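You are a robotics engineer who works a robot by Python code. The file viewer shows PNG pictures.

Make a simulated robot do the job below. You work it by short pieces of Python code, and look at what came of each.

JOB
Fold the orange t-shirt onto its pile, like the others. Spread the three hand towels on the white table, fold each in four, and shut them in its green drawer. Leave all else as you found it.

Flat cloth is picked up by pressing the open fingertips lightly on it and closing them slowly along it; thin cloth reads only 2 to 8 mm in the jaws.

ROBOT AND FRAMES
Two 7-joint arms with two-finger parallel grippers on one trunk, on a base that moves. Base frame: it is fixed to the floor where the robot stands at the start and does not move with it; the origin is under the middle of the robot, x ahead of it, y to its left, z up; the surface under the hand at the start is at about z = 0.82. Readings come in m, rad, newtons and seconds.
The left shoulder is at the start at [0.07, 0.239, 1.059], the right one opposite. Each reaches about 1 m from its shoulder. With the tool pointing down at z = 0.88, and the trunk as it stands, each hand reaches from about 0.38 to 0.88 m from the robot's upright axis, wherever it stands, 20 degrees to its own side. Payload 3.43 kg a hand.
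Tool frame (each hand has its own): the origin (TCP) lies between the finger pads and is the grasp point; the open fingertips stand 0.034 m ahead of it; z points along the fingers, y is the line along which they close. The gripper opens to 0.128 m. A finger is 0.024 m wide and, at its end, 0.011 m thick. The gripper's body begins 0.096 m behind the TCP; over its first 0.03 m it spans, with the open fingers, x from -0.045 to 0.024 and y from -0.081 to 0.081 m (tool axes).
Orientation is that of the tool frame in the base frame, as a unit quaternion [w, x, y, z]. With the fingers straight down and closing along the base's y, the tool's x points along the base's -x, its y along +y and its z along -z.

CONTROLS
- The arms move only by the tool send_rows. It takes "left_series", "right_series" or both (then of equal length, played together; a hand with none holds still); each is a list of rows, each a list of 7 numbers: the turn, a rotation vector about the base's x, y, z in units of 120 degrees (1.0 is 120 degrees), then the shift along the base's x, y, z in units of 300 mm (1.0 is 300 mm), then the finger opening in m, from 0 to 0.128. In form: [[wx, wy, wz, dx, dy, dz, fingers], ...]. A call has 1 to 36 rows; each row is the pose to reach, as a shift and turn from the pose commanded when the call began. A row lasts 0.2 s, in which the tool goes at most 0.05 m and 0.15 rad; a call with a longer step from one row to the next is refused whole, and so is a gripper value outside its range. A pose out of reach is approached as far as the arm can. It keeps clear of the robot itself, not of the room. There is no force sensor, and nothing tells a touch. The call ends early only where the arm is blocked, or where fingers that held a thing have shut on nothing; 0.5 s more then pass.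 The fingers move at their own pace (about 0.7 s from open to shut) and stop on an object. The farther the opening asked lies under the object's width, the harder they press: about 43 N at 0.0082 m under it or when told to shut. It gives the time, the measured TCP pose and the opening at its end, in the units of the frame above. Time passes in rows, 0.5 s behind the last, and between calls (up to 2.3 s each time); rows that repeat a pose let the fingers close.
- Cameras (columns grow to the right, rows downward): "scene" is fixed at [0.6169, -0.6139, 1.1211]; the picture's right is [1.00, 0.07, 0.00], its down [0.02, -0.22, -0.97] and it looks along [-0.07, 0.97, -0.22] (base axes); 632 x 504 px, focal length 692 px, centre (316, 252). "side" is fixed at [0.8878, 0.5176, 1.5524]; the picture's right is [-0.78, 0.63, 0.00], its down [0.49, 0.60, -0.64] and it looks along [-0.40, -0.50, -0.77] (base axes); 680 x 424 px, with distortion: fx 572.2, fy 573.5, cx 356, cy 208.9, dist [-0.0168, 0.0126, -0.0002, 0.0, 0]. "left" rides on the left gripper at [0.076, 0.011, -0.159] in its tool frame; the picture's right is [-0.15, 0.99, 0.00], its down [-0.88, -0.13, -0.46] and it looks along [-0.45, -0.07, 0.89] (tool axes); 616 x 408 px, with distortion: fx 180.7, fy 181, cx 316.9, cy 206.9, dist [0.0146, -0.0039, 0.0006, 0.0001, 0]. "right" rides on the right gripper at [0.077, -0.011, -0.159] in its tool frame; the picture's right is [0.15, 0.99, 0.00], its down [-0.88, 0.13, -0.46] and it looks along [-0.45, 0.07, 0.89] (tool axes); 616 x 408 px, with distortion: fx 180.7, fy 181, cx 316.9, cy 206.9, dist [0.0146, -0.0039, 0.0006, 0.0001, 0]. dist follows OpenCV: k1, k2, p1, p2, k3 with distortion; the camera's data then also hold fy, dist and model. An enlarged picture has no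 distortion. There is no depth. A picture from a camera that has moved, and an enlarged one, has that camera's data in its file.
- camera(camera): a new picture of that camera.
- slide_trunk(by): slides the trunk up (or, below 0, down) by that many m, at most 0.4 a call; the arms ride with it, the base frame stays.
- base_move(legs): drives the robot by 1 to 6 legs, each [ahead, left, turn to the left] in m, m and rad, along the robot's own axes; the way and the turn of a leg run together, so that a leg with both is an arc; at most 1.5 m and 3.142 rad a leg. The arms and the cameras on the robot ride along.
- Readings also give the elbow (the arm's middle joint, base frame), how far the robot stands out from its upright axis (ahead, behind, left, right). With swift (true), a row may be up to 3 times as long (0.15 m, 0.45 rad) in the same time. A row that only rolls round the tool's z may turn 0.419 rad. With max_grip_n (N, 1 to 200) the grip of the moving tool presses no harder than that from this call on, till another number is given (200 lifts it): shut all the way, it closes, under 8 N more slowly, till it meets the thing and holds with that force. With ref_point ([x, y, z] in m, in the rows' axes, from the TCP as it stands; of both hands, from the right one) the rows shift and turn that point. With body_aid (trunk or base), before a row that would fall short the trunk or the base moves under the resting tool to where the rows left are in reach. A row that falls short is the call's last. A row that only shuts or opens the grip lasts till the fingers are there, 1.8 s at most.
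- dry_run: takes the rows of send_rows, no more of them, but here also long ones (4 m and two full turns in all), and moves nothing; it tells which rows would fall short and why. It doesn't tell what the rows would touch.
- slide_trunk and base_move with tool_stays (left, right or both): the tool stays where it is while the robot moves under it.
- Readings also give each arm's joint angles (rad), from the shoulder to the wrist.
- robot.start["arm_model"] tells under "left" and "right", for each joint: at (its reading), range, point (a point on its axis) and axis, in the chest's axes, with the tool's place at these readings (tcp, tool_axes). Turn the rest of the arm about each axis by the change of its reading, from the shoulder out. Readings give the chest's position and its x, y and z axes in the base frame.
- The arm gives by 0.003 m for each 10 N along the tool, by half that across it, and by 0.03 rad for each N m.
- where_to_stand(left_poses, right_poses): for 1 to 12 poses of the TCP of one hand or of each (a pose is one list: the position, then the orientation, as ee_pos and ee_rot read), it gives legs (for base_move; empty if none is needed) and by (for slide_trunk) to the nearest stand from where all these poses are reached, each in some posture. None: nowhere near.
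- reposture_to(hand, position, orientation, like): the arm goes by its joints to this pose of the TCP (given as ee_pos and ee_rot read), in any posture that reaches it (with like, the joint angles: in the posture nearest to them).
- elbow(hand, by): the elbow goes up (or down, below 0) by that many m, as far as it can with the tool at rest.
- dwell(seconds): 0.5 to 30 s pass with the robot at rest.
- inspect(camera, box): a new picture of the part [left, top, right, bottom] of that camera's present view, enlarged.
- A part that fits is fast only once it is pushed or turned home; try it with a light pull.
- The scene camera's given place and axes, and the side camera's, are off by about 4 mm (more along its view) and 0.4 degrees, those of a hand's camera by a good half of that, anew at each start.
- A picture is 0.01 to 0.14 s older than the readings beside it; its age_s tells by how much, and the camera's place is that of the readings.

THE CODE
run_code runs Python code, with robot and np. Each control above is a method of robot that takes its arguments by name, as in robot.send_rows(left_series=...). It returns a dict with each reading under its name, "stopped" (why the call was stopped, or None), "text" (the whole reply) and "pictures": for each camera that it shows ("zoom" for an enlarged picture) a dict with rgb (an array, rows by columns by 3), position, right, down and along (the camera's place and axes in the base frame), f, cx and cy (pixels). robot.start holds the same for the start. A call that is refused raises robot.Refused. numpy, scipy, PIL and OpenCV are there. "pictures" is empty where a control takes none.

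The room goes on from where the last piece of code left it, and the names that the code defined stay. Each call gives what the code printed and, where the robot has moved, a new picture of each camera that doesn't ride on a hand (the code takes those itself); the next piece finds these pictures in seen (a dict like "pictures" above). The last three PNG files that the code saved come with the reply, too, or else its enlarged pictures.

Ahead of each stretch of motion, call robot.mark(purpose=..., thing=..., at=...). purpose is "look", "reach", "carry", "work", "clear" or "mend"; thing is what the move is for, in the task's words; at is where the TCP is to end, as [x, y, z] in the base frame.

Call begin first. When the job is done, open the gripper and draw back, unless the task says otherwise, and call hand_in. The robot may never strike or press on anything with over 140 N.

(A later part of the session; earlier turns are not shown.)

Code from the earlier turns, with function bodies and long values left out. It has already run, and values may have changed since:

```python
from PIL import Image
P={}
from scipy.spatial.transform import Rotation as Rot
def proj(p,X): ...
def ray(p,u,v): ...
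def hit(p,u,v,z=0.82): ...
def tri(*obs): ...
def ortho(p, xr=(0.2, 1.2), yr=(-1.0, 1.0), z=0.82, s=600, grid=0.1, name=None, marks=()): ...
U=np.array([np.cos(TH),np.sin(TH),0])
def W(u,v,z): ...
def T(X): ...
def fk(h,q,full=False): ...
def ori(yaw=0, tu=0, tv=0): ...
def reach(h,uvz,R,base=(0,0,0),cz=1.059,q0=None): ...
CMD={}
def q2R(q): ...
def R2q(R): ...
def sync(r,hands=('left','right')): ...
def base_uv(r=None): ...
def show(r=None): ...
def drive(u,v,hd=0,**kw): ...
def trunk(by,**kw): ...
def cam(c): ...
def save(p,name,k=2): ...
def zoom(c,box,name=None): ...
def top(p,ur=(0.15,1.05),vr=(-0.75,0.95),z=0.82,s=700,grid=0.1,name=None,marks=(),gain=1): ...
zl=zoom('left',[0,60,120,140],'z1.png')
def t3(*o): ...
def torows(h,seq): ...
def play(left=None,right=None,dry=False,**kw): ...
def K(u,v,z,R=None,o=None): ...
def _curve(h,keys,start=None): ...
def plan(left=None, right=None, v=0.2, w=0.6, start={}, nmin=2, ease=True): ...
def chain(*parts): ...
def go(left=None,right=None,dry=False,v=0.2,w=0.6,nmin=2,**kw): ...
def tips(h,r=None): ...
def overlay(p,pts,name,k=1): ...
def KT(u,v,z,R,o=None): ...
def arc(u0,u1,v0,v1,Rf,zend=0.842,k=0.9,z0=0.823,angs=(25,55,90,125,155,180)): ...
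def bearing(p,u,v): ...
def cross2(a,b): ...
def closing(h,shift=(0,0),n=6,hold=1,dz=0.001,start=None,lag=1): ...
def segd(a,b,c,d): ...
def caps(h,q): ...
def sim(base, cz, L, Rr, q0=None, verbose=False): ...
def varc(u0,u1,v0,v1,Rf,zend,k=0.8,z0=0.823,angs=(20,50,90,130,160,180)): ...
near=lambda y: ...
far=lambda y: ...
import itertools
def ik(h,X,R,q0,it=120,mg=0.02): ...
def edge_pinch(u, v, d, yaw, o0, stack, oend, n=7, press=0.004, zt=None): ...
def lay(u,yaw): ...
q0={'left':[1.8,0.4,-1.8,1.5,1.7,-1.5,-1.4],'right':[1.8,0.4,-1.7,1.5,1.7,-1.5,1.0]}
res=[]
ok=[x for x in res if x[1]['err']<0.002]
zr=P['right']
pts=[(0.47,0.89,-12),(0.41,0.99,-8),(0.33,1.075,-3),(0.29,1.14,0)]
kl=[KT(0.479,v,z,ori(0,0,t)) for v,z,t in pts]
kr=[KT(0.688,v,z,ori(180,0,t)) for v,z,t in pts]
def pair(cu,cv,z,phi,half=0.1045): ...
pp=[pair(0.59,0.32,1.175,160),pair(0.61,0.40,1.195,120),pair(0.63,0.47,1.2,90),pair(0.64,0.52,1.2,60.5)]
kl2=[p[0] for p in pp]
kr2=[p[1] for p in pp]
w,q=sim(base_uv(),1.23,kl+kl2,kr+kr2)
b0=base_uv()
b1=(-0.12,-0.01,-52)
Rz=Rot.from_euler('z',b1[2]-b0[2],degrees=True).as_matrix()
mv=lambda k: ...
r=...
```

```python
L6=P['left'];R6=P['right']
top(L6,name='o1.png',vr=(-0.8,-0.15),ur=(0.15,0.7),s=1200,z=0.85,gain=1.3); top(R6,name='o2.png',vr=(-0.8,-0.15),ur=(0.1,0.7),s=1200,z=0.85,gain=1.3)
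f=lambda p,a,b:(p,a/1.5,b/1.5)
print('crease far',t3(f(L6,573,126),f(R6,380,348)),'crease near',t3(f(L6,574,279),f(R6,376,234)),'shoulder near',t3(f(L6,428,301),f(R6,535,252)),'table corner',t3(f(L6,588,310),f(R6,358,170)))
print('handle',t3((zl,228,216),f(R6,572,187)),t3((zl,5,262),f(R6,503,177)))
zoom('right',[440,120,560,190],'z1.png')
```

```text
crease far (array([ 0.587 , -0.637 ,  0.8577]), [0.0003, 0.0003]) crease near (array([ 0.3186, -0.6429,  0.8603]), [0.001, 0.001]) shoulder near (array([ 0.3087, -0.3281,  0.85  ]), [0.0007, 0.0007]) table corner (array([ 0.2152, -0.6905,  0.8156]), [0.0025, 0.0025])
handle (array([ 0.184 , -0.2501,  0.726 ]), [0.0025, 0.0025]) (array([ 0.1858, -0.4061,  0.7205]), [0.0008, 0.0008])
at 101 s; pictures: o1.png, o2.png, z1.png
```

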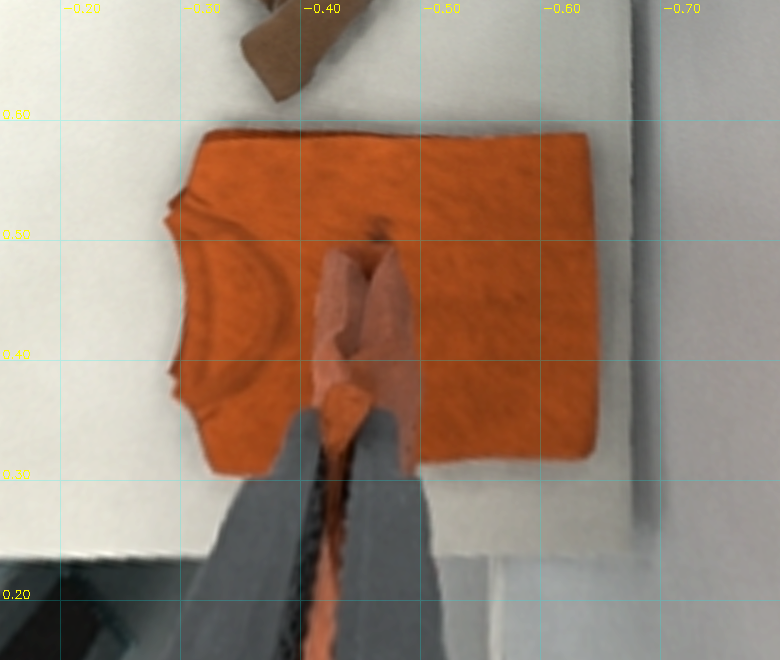

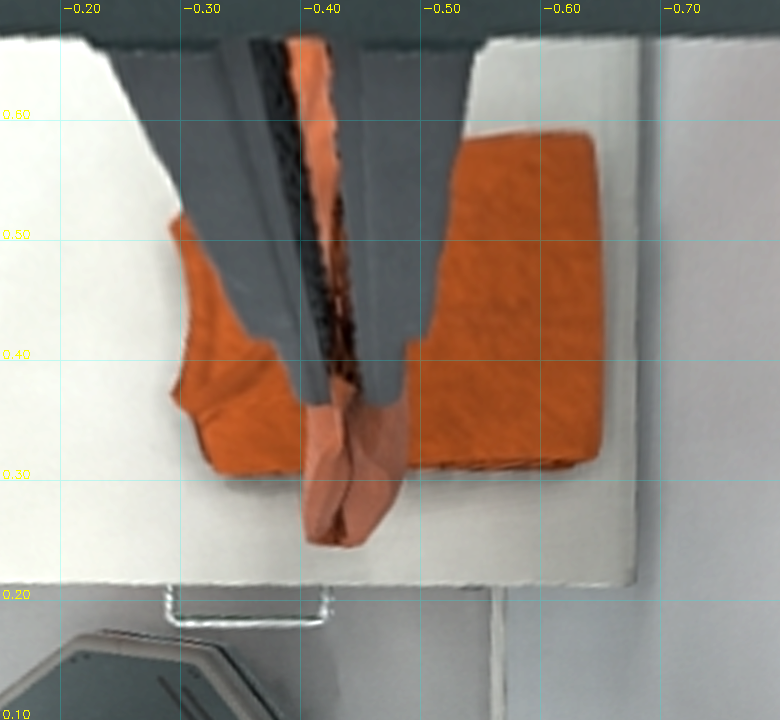

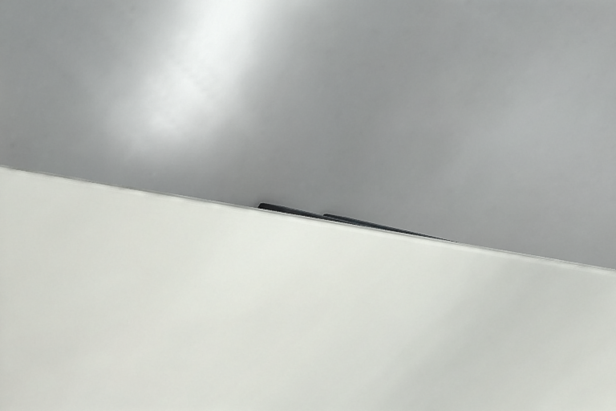

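```python
pts=[(-0.56,1.20,-15),(-0.618,1.175,-26),(-0.618,1.14,-28),(-0.57,1.085,-28),(-0.52,1.035,-28)]
kl=[KT(0.554,v,z,ori(-180,0,t)) for v,z,t in pts]; kr=[KT(0.345,v,z,ori(0,0,t)) for v,z,t in pts]
print(sim(base_uv(),1.23,kl,kr)[0])
s=chain(dict(left=kl[:2],right=kr[:2],v=0.13,w=0.4),dict(left=kl[2:],right=kr[2:],v=0.1))
d=play(**s,dry=True)
if 'every row' in d['text']:
    r=play(**s); show()
save(cam('left'),'l.png',1.5); save(cam('right'),'r.png',1.5); zoom('side',[130,0,350,110],'z1.png')
```

```text
{'err': 0.0, 'gap': 0.063, 'chest': 0.28, 'vmin': -0.64, 'umax': 0.674, 'q4lo': 0.234, 'q4hi': 1.316, 'q6': 1.646, 'q7': 2.071}
every row is in reach
t 106.4 stopped None base [-1.2500e-01 -7.0000e-03 -5.1989e+01] chest z 1.2309
  left [ 0.5544 -0.5045  1.0641] cmd [ 0.554 -0.504  1.065] rot err 0.002 open 0.0067 q [ 1.64  0.65 -1.57  1.3   1.61 -1.14 -1.58] elbow [ 0.51 -0.06  1.26]
  right [ 0.3457 -0.5039  1.0645] cmd [ 0.345 -0.504  1.065] rot err 0.001 open 0.0069 q [ 1.97 -0.1  -2.03  1.36  1.63 -1.41  0.49] elbow [ 0.03 -0.48  1.38]
at 106 s; pictures: scene, side, l.png, r.png, z1.png
```

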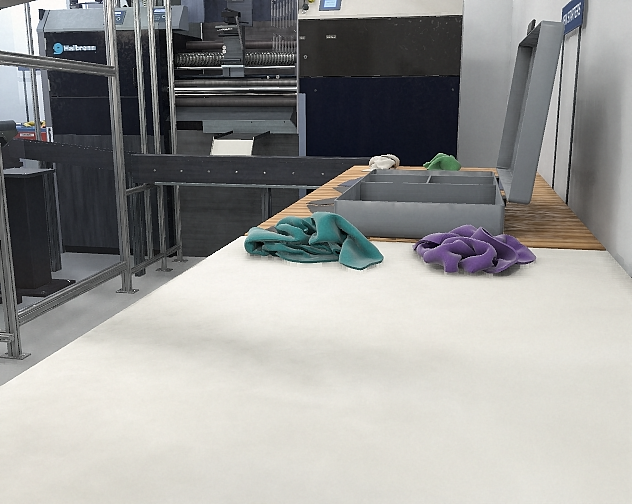

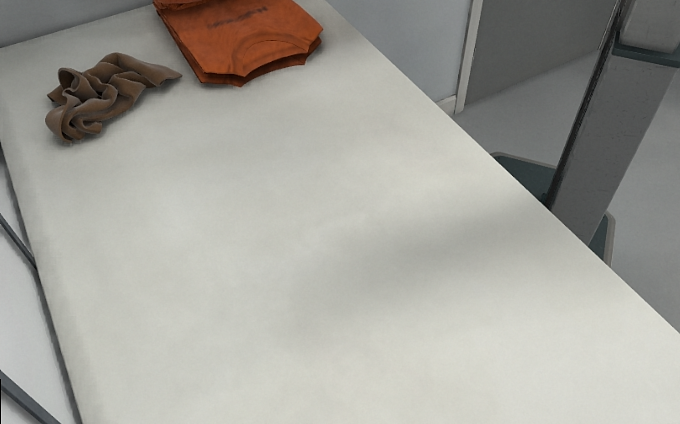

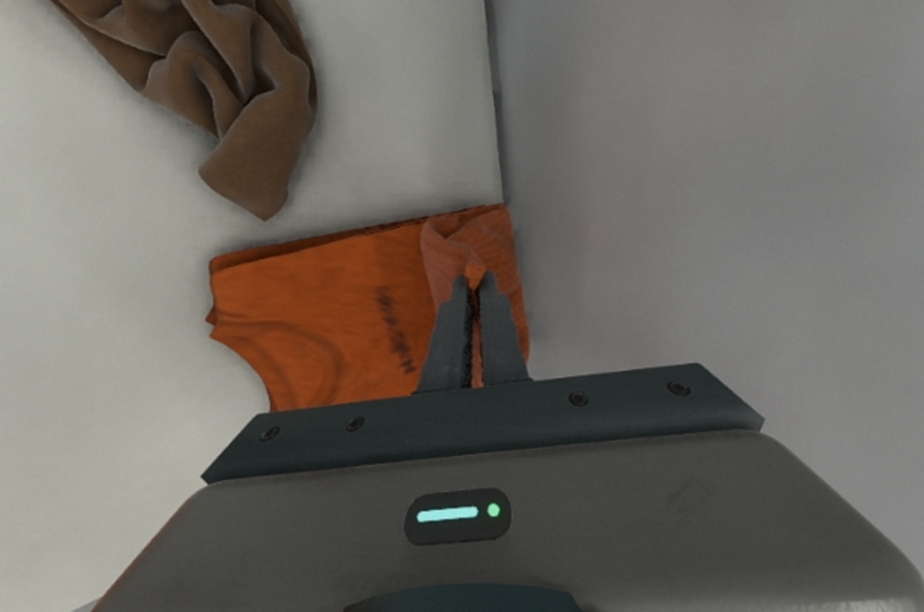

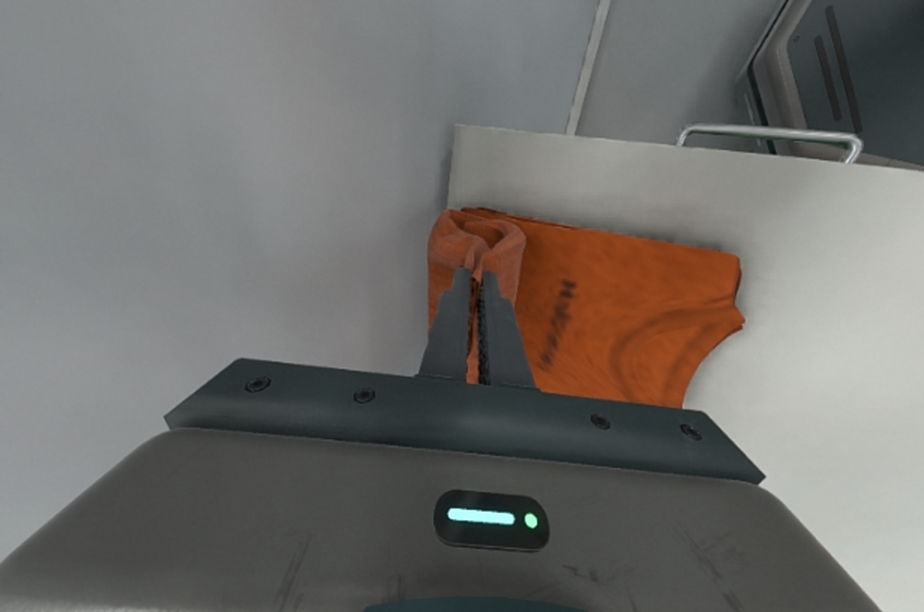

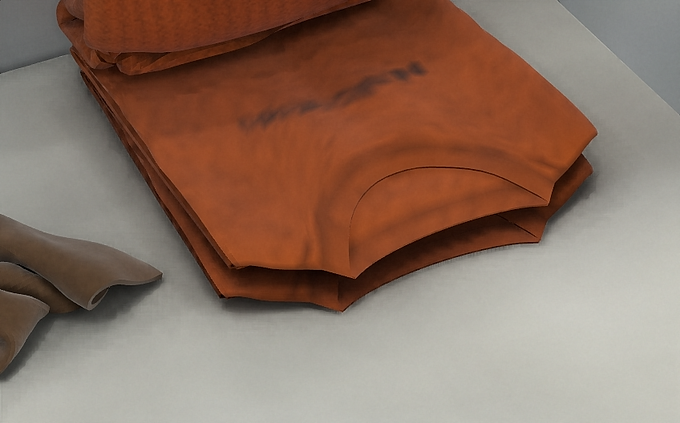

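```python
za=zoom('side',[135,0,245,50],'z1.png'); zb=zoom('left',[265,120,365,190],'z2.png'); zc=zoom('right',[270,125,370,195],'z3.png')
for n,z in (('z1.png',za),('z2.png',zb),('z3.png',zc)): Image.fromarray(np.clip(z['rgb']*1.5,0,255).astype('uint8')).save(n)
```

```text
at 106 s; pictures: z1.png, z2.png, z3.png
```

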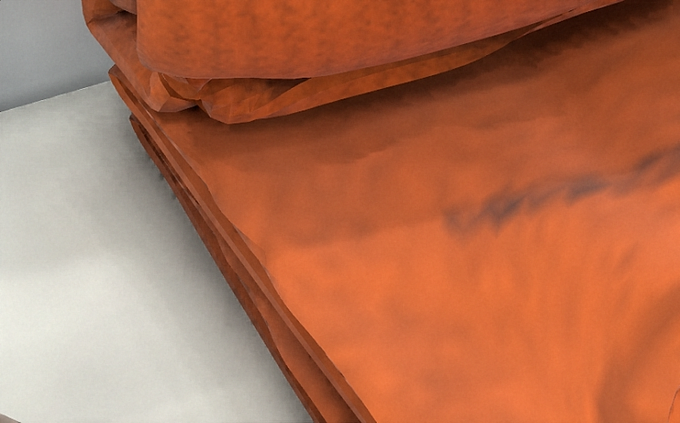

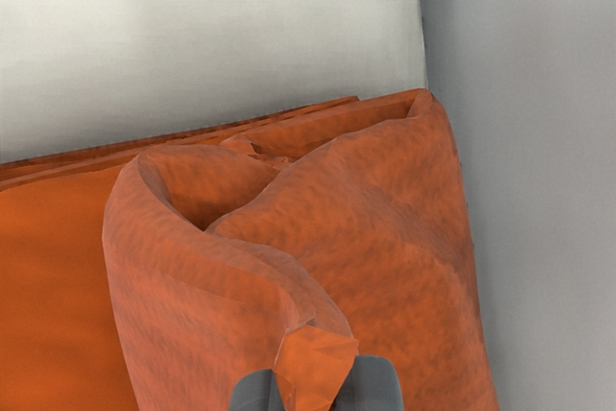

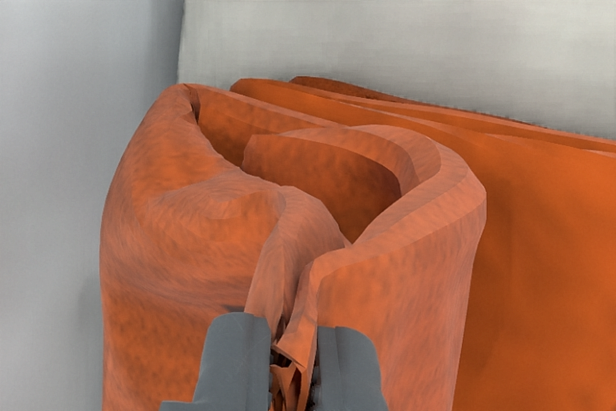

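```python
robot.mark(purpose='mend',thing='orange t-shirt',at=W(0.45,-0.62,1.23).tolist())
pts=[(-0.57,1.12,-28),(-0.605,1.185,-28),(-0.632,1.198,-30)]
kl=[KT(0.554,v,z,ori(-180,0,t)) for v,z,t in pts]; kr=[KT(0.345,v,z,ori(0,0,t)) for v,z,t in pts]
d=go(left=kl,right=kr,dry=True)
if 'every row' in d['text']:
    r=go(left=kl,right=kr,v=0.1); show()
za=zoom('side',[135,0,245,50]); zb=zoom('left',[255,100,375,190]); zc=zoom('right',[260,105,380,195])
for n,z in (('z1.png',za),('z2.png',zb),('z3.png',zc)): Image.fromarray(np.clip(z['rgb']*1.5,0,255).astype('uint8')).save(n)
```

```text
every row is in reach
t 110.1 stopped None base [-1.2500e-01 -7.0000e-03 -5.1989e+01] chest z 1.2312
  left [ 0.554  -0.6153  1.2272] cmd [ 0.554  -0.615   1.2274] rot err 0.007 open 0.0067 q [ 1.82  0.23 -1.47  0.56  1.72 -1.36 -1.88] elbow [ 0.41 -0.2   1.34]
  right [ 0.3462 -0.6151  1.2271] cmd [ 0.345  -0.615   1.2274] rot err 0.005 open 0.0067 q [ 2.08 -0.05 -1.96  1.01  1.69 -1.55  0.05] elbow [ 0.   -0.48  1.43]
at 112 s; pictures: scene, side, z1.png, z2.png, z3.png
```

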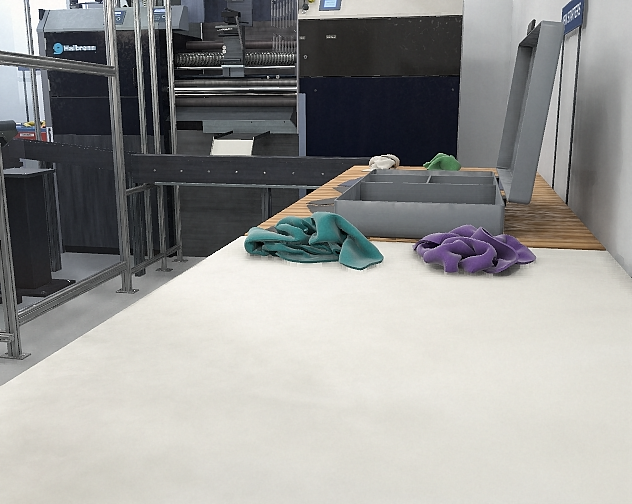

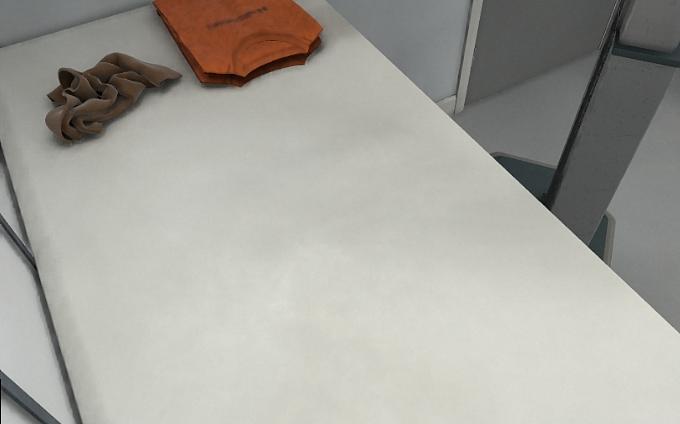

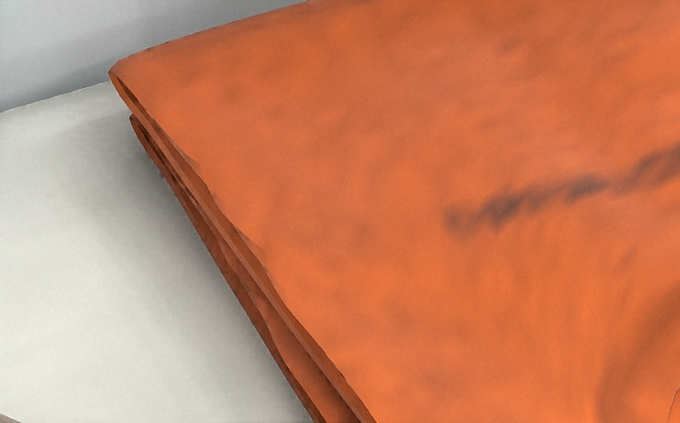

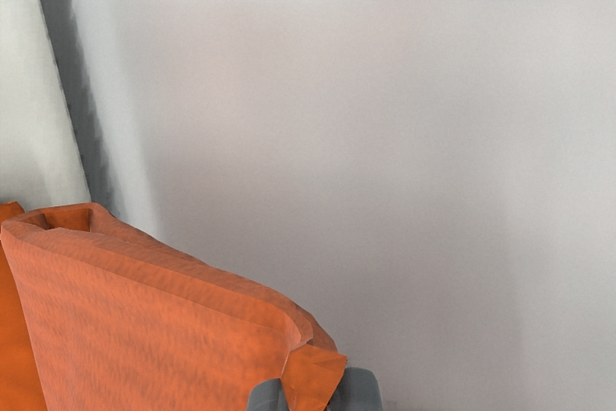

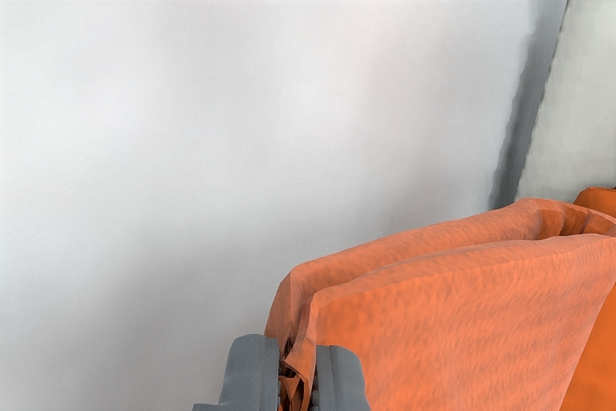

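```python
def hitu(p,a,b,u):
    o,d=ray(p,a,b); return T(o+d*(u-o@U)/(d@U))
for u in (0.572,0.58,0.588): print(u,[hitu(zb,*q,u) for q in [(2,222),(97,204),(20,202)]])
for zz in (0.88,0.9): print(zz,[T(hit(zb,*q,zz)) for q in [(2,222),(97,204),(50,208)]],[T(hit(zc,*q,zz)) for q in [(520,199),(612,220)]])
za=zoom('side',[135,0,245,50]); print(t3((za,109,71),(zb,19,203)))
```

```text
0.572 [array([ 0.572 , -0.633 ,  0.8037]), array([ 0.572 , -0.6917,  0.8137]), array([ 0.572 , -0.6668,  0.694 ])]
0.58 [array([ 0.58  , -0.6208,  0.8828]), array([ 0.58  , -0.6712,  0.8914]), array([ 0.58  , -0.6498,  0.7884])]
0.588 [array([ 0.588 , -0.6085,  0.9619]), array([ 0.588 , -0.6508,  0.969 ]), array([ 0.588 , -0.6329,  0.8827])]
0.88 [array([ 0.5797, -0.6212,  0.88  ]), array([ 0.5788, -0.6742,  0.88  ]), array([ 0.5818, -0.6481,  0.88  ])] [array([ 0.3286, -0.6685,  0.88  ]), array([ 0.3287, -0.6166,  0.88  ])]
0.9 [array([ 0.5817, -0.6181,  0.9   ]), array([ 0.5809, -0.669 ,  0.9   ]), array([ 0.5837, -0.6439,  0.9   ])] [array([ 0.3262, -0.6634,  0.9   ]), array([ 0.3263, -0.6137,  0.9   ])]
(array([ 0.5841, -0.6383,  0.8481]), [0.0006, 0.0006])
at 112 s; pictures: 154_zoom.png
```

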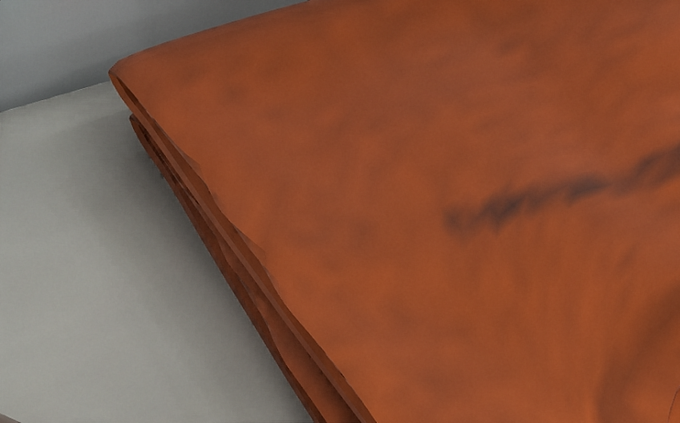

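```python
robot.mark(purpose='carry',thing='orange t-shirt',at=W(0.45,-0.34,0.91).tolist())
pts=[(-0.626,1.170,-30),(-0.605,1.150,-30),(-0.562,1.124,-31),(-0.50,1.068,-33)]
kl=[KT(0.554,v,z,ori(-180,0,t)) for v,z,t in pts]; kr=[KT(0.345,v,z,ori(0,0,t)) for v,z,t in pts]
r=go(left=kl,right=kr,v=0.08); show()
za=zoom('side',[135,0,245,50]); zb=zoom('left',[255,110,375,190]); zc=zoom('right',[260,115,380,195])
for n,z in (('z1.png',za),('z2.png',zb),('z3.png',zc)): Image.fromarray(np.clip(z['rgb']*1.5,0,255).astype('uint8')).save(n)
```

```text
t 116.1 stopped None base [-1.2500e-01 -7.0000e-03 -5.1989e+01] chest z 1.2306
  left [ 0.5541 -0.4811  1.0961] cmd [ 0.554  -0.4815  1.0965] rot err 0.004 open 0.0067 q [ 1.67  0.75 -1.55  1.43  1.61 -1.09 -1.54] elbow [ 0.52 -0.01  1.26]
  right [ 0.3458 -0.4816  1.0963] cmd [ 0.345  -0.4815  1.0965] rot err 0.006 open 0.0067 q [ 2.03 -0.14 -2.02  1.41  1.62 -1.46  0.55] elbow [ 0.04 -0.46  1.41]
at 116 s; pictures: scene, side, z1.png, z2.png, z3.png
```

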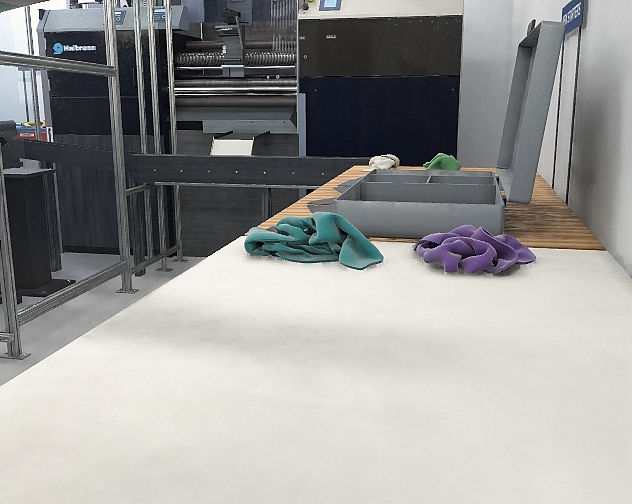

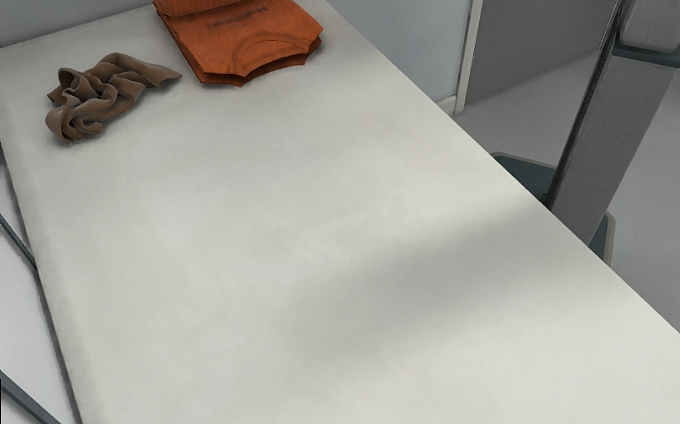

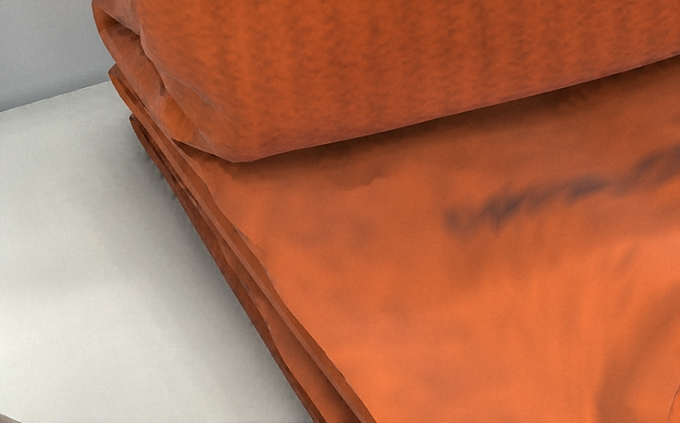

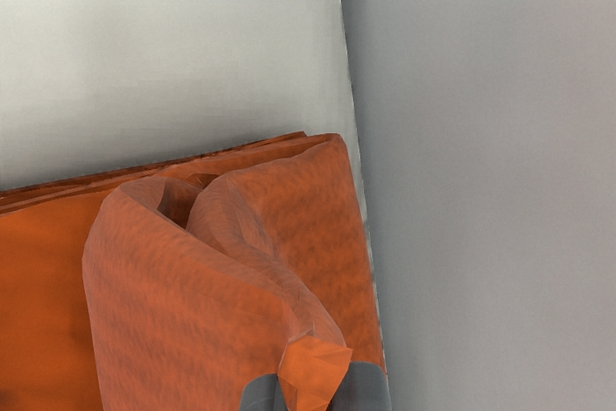

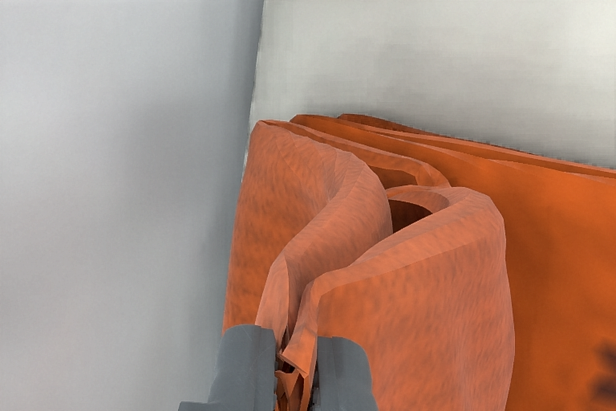

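```python
pts=[(-0.43,0.985,-35),(-0.378,0.915,-38),(-0.358,0.882,-38)]
kl=[KT(0.554,v,z,ori(-180,0,t)) for v,z,t in pts]; kr=[KT(0.345,v,z,ori(0,0,t)) for v,z,t in pts]
d=go(left=kl,right=kr,dry=True)
if 'every row' in d['text']:
    r=go(left=kl,right=kr,v=0.1); show()
za=zoom('side',[130,0,350,110]); zb=zoom('left',[215,100,415,230]); zc=zoom('right',[215,100,415,230])
for n,z in (('z1.png',za),('z2.png',zb),('z3.png',zc)): Image.fromarray(np.clip(z['rgb']*1.5,0,255).astype('uint8')).save(n)
```

```text
every row is in reach
t 120.1 stopped None base [-1.2500e-01 -7.0000e-03 -5.1989e+01] chest z 1.2334
  left [ 0.5536 -0.3365  0.9089] cmd [ 0.554  -0.3371  0.9088] rot err 0.005 open 0.0067 q [ 1.33  1.1  -1.61  1.78  1.35 -0.68 -1.5 ] elbow [0.53 0.14 1.18]
  right [ 0.3452 -0.3371  0.9092] cmd [ 0.345  -0.3371  0.9088] rot err 0.002 open 0.0069 q [ 1.62 -0.38 -2.01  1.42  1.27 -1.65  0.94] elbow [ 0.12 -0.4   1.24]
at 120 s; pictures: scene, side, z1.png, z2.png, z3.png
```

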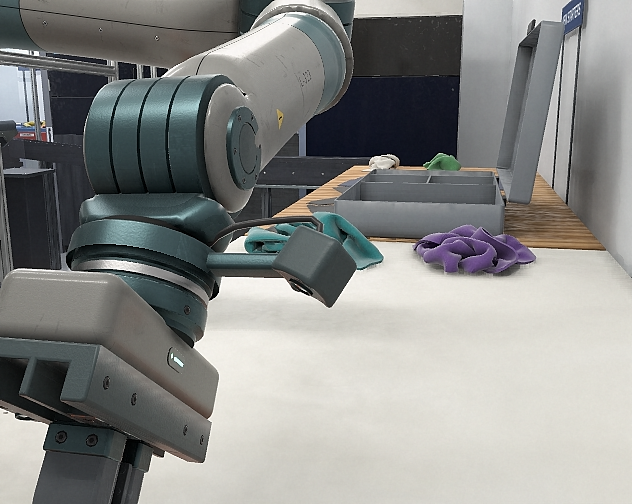

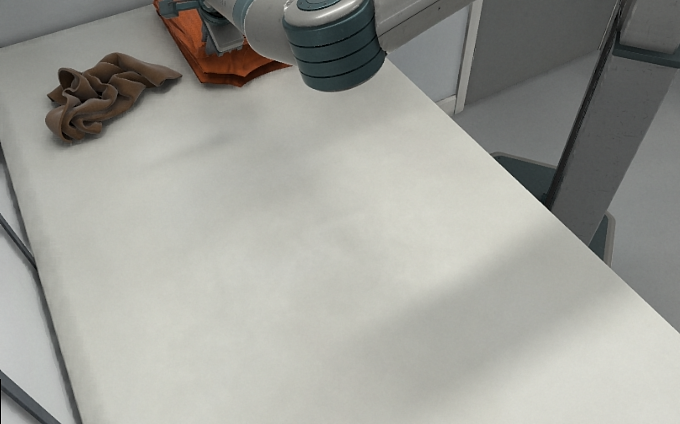

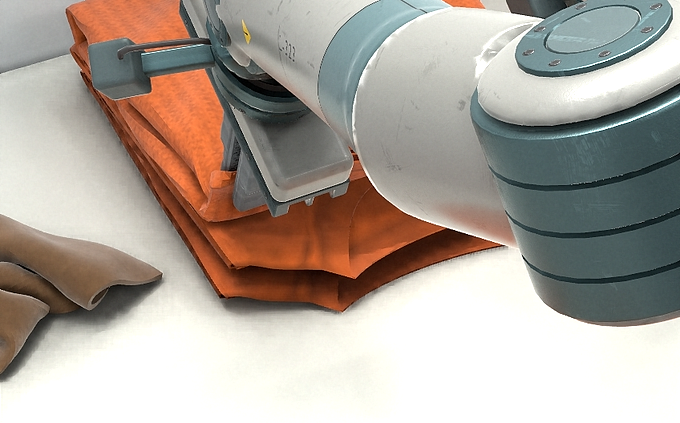

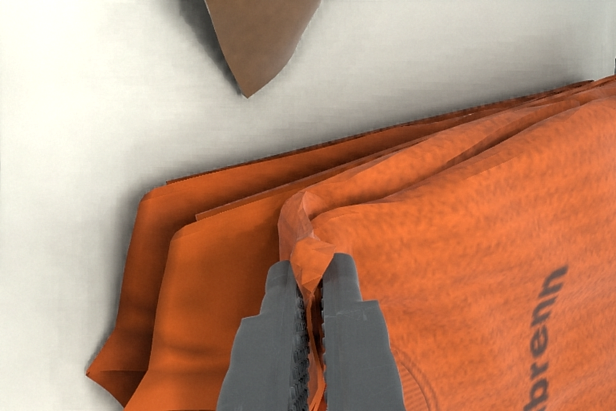

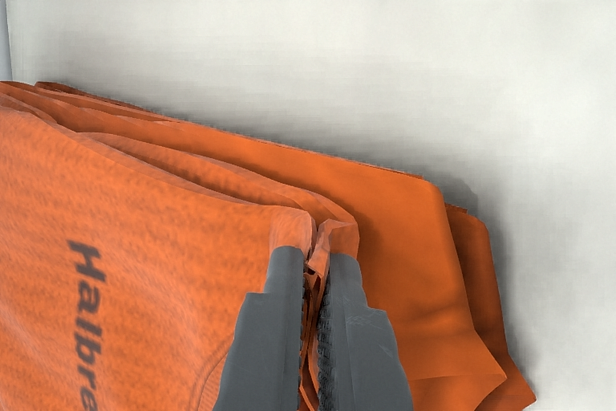

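```python
robot.mark(purpose='clear',thing='orange t-shirt',at=W(0.45,-0.24,0.97).tolist())
pts=[(-0.354,0.882,-34,0.03),(-0.335,0.876,-18,0.034),(-0.30,0.872,-6,0.034),(-0.265,0.872,-3,0.034),(-0.245,0.95,0,0.034)]
kl=[KT(0.554,v,z,ori(-180,0,t),o) for v,z,t,o in pts]; kr=[KT(0.345,v,z,ori(0,0,t),o) for v,z,t,o in pts]
s=chain(dict(left=kl[:1],right=kr[:1],nmin=2,ease=False),dict(left=kl[1:],right=kr[1:],v=0.1))
d=play(**s,dry=True)
if 'every row' in d['text']:
    r=play(**s); show()
save(cam('left'),'l.png',1.5); save(cam('right'),'r.png',1.5)
```

```text
every row is in reach
t 123.8 stopped None base [-1.2500e-01 -7.0000e-03 -5.1989e+01] chest z 1.2308
  left [ 0.5549 -0.2452  0.9827] cmd [ 0.554 -0.245  0.984] rot err 0.003 open 0.0339 q [ 1.65  1.   -1.71  1.73  1.6  -1.49 -1.51] elbow [0.54 0.09 1.25]
  right [ 0.3455 -0.2451  0.9842] cmd [ 0.345 -0.245  0.984] rot err 0.006 open 0.0339 q [ 1.61 -0.22 -1.63  1.49  1.6  -1.5   0.79] elbow [ 0.08 -0.46  1.24]
at 124 s; pictures: scene, side, l.png, r.png
```

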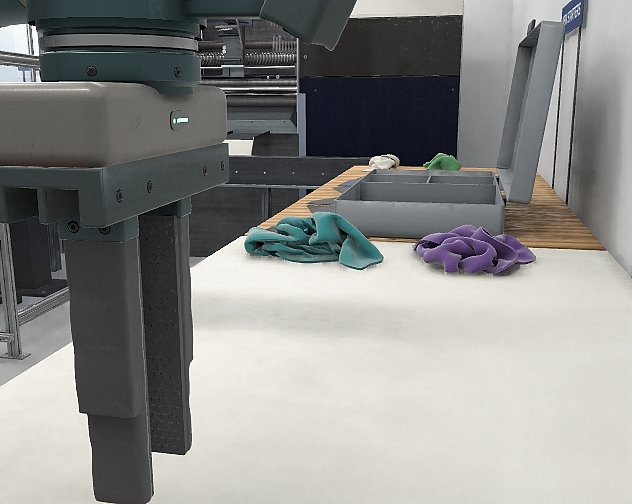

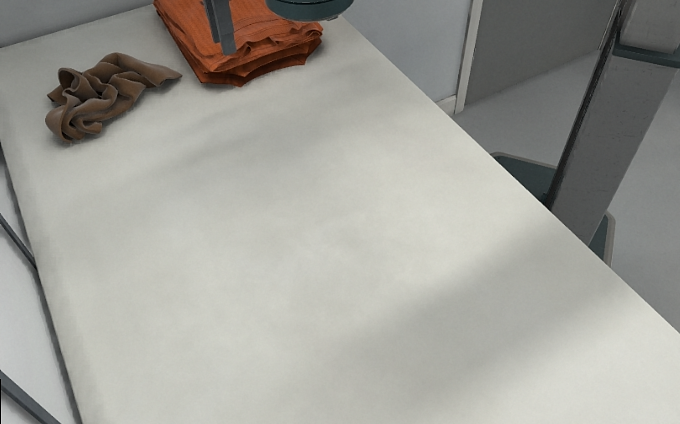

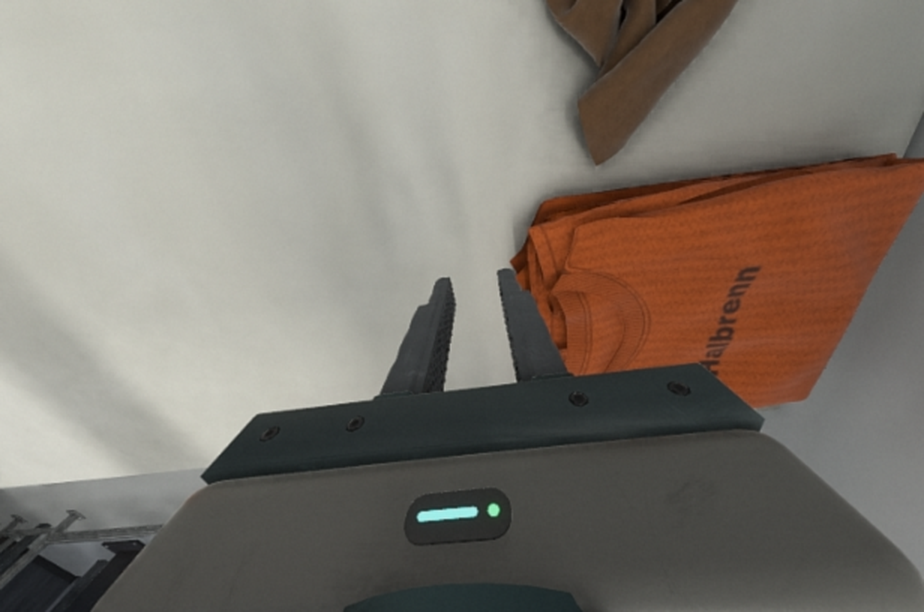

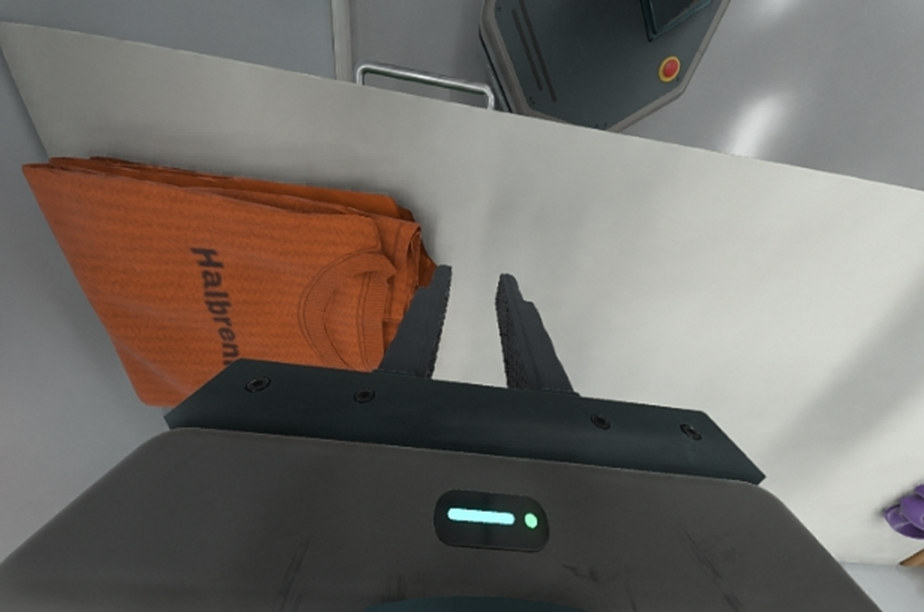

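```python
top(P['left'],name='o1.png',vr=(-0.75,-0.2),ur=(0.22,0.68),s=1400,z=0.868,gain=1.3); top(P['right'],name='o2.png',vr=(-0.75,-0.2),ur=(0.22,0.68),s=1400,z=0.868,gain=1.3)
za=zoom('side',[140,0,340,100]); Image.fromarray(np.clip(za['rgb']*1.4,0,255).astype('uint8')).save('z1.png')
```

```text
at 124 s; pictures: o1.png, o2.png, z1.png
```

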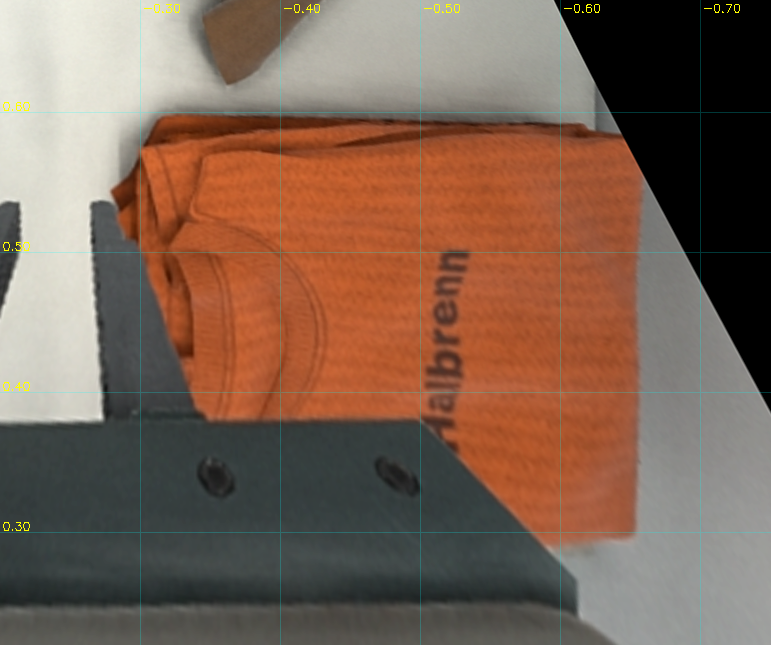

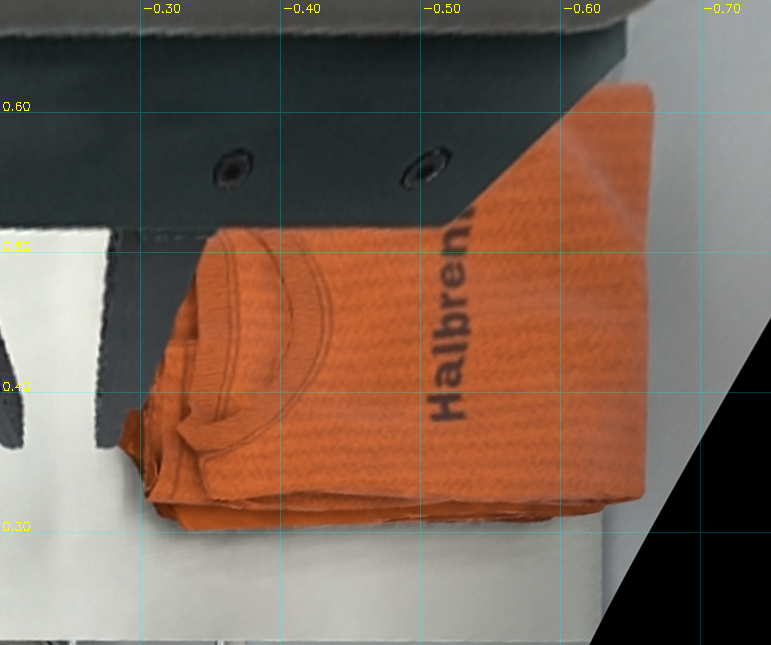

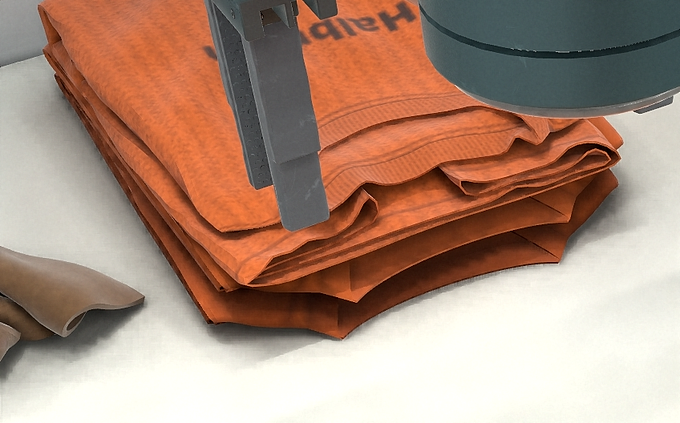

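```python
def bz(c,box,name,g=1.4,k=1):
    z=zoom(c,box); im=Image.fromarray(np.clip(z['rgb']*float(g),0,255).astype('uint8'))
    if k!=1: im=im.resize((int(im.width*k),int(im.height*k)),Image.LANCZOS)
    im.save(name); return z
zb1=bz('side',[35,42,195,152],'z1.png',1.6,1.5)
zt=bz('scene',[235,195,395,285],'z2.png',1.2,1.5)
zp_=bz('scene',[405,205,545,290],'z3.png',1.2,1.5)
```

```text
at 124 s; pictures: z1.png, z2.png, z3.png
```

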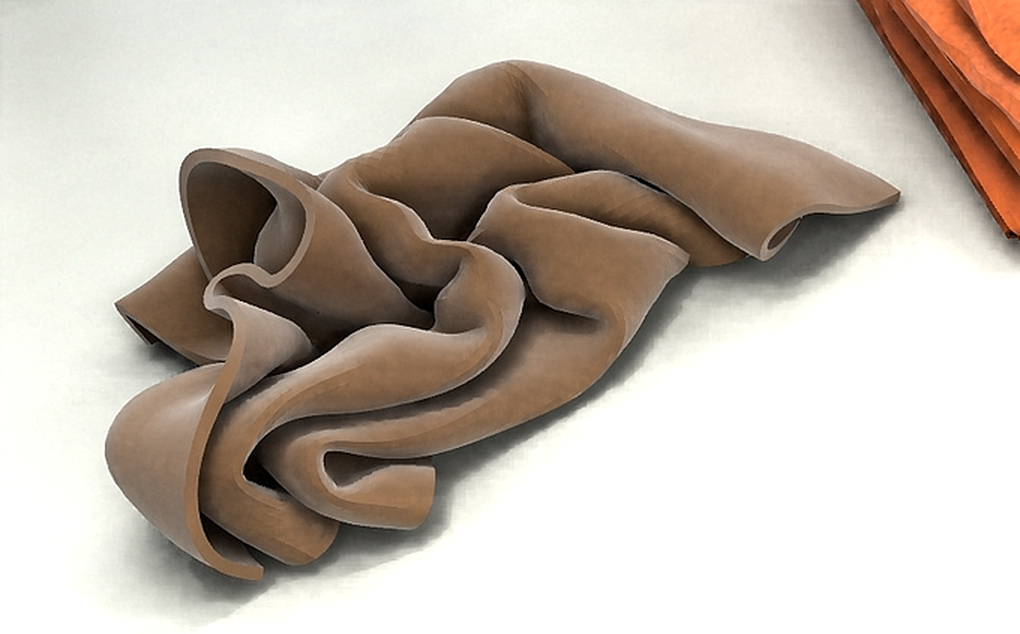

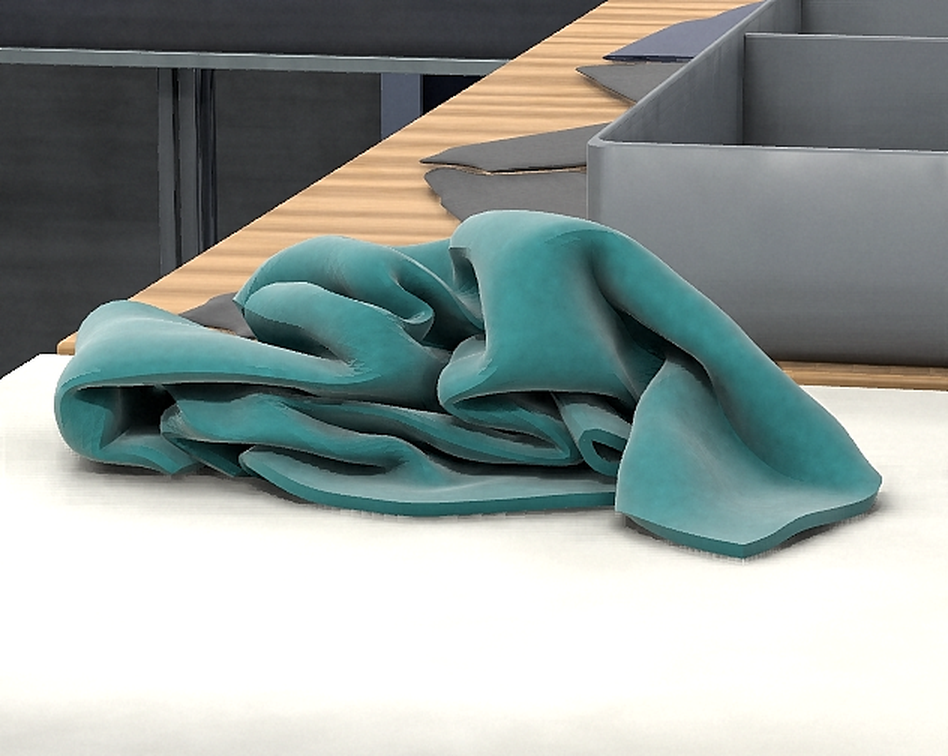

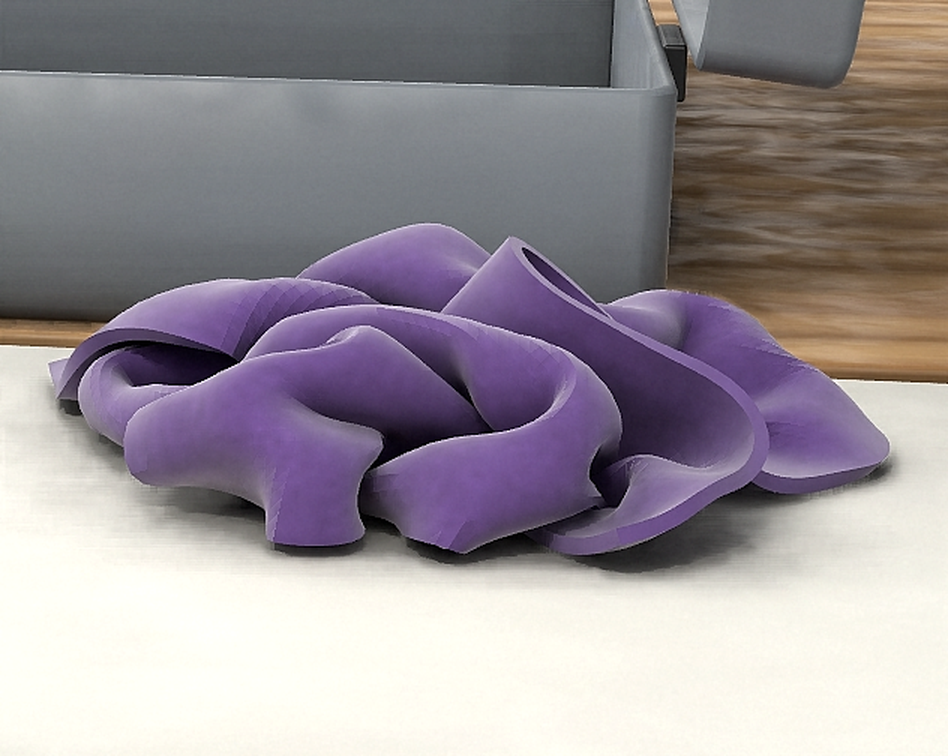

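```python
zl_=bz('left',[350,0,500,120],'z1.png',1.6)
print(t3((zb1,900/1.5,192/1.5),(P['left'],598/1.5,164/1.5)),t3((zb1,765/1.5,258/1.5),(P['left'],578/1.5,103/1.5)))
top(L6,name='o1.png',vr=(-0.55,-0.25),ur=(0.55,0.8),s=2500,z=0.833,gain=1.6,grid=0.05)
top(P['left'],name='o2.png',vr=(-0.55,-0.25),ur=(0.55,0.8),s=2500,z=0.833,gain=1.6,grid=0.05)
```

```text
(array([ 0.6153, -0.3818,  0.8209]), [0.0029, 0.0029]) (array([ 0.6698, -0.3566,  0.831 ]), [0.0016, 0.0016])
at 124 s; pictures: z1.png, o1.png, o2.png
```

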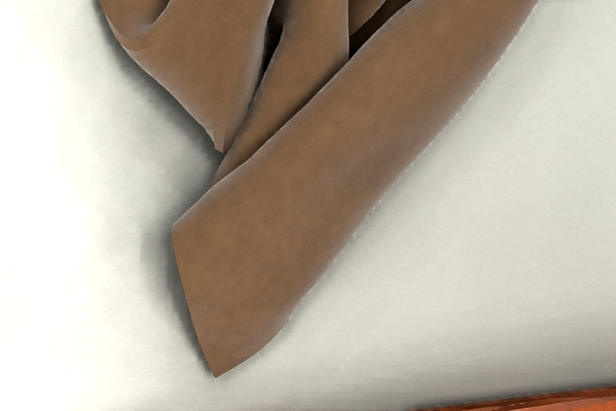

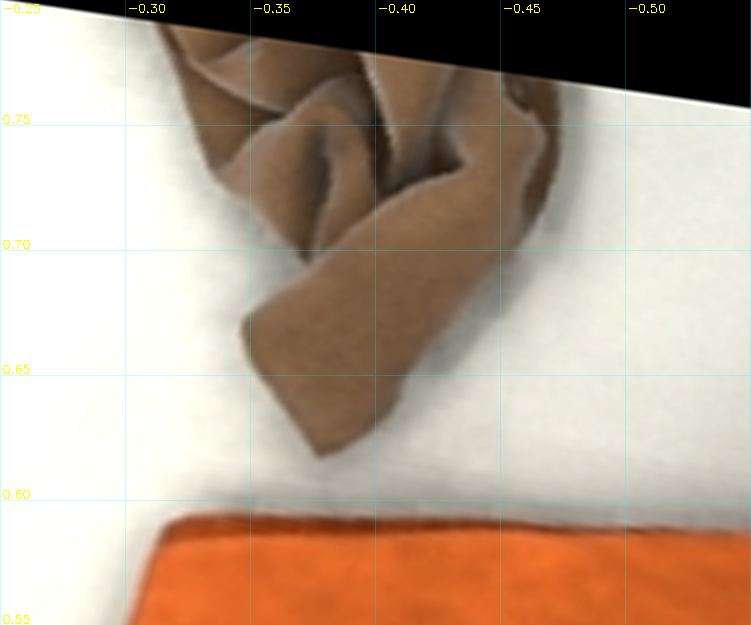

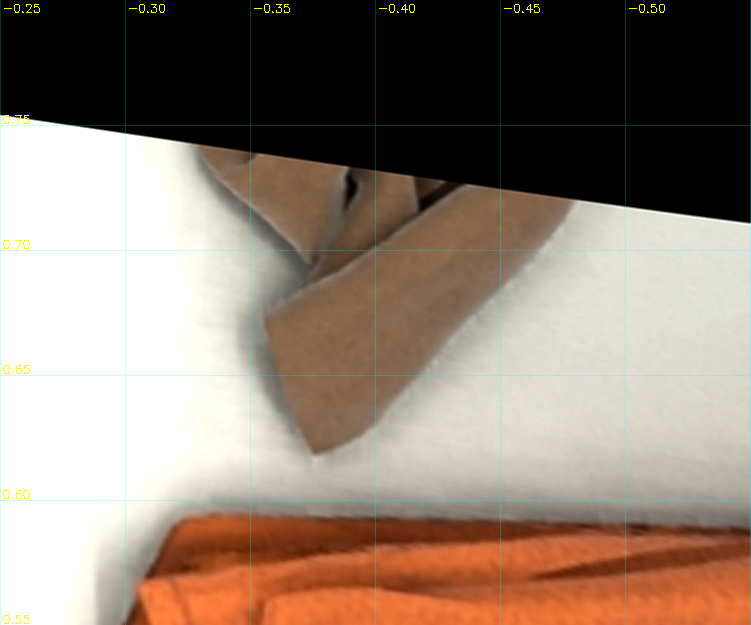

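```python
def closing(h,shift=(0,0),n=5,oend=0.012,dz=0.001,start=None):
    p,R,o=start or CMD[h]; out=[]
    for i in range(1,n+3):
        f=min(1,i/n); oc=o+(oend-o)*(i-1)/n if i<=n else 0.0
        out.append((p+W(shift[0]*f,shift[1]*f,dz*i/(n+2)),R,oc))
    return out
robot.mark(purpose='reach',thing='brown hand towel',at=W(0.635,-0.383,0.856).tolist())
O=ori(-180)
s=chain(dict(left=[K(0.625,-0.36,0.95,O,0.062),K(0.635,-0.384,0.885,O)],right=[K(0.28,-0.27,1.02,ori(0)),K(0.22,-0.28,1.04,ori(0))],v=0.18),dict(left=[K(0.635,-0.384,0.8535)],v=0.07))
d=play(**s,dry=True)
if 'every row' in d['text']:
    r=play(**s); show(); bz('left',[240,120,400,225],'z1.png',1.5)
    r=play(left=closing('left')); show(); bz('left',[240,120,400,225],'z2.png',1.5)
```

```text
every row is in reach
t 126.7 stopped None base [-1.2500e-01 -7.0000e-03 -5.1989e+01] chest z 1.2317
  left [ 0.6356 -0.3842  0.8539] cmd [ 0.635  -0.384   0.8535] rot err 0.002 open 0.0618 q [ 1.43  0.58 -1.72  0.93  1.61 -1.32 -1.88] elbow [ 0.5  -0.08  1.18]
  right [ 0.2202 -0.2798  1.0397] cmd [ 0.22 -0.28  1.04] rot err 0.006 open 0.0339 q [ 1.69  0.05 -1.56  1.94  1.68 -1.54  0.98] elbow [ 0.   -0.54  1.28]
t 133.8 stopped None base [-1.2500e-01 -7.0000e-03 -5.1989e+01] chest z 1.2317
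  left [ 0.6359 -0.3844  0.854 ] cmd [ 0.635  -0.384   0.8545] rot err 0.005 open 0.0053 q [ 1.43  0.58 -1.71  0.92  1.61 -1.32 -1.88] elbow [ 0.5  -0.08  1.18]
  right [ 0.2206 -0.2801  1.0399] cmd [ 0.22 -0.28  1.04] rot err 0.006 open 0.0339 q [ 1.69  0.05 -1.56  1.94  1.68 -1.54  0.98] elbow [ 0.   -0.54  1.28]
at 134 s; pictures: scene, side, z1.png, z2.png
```

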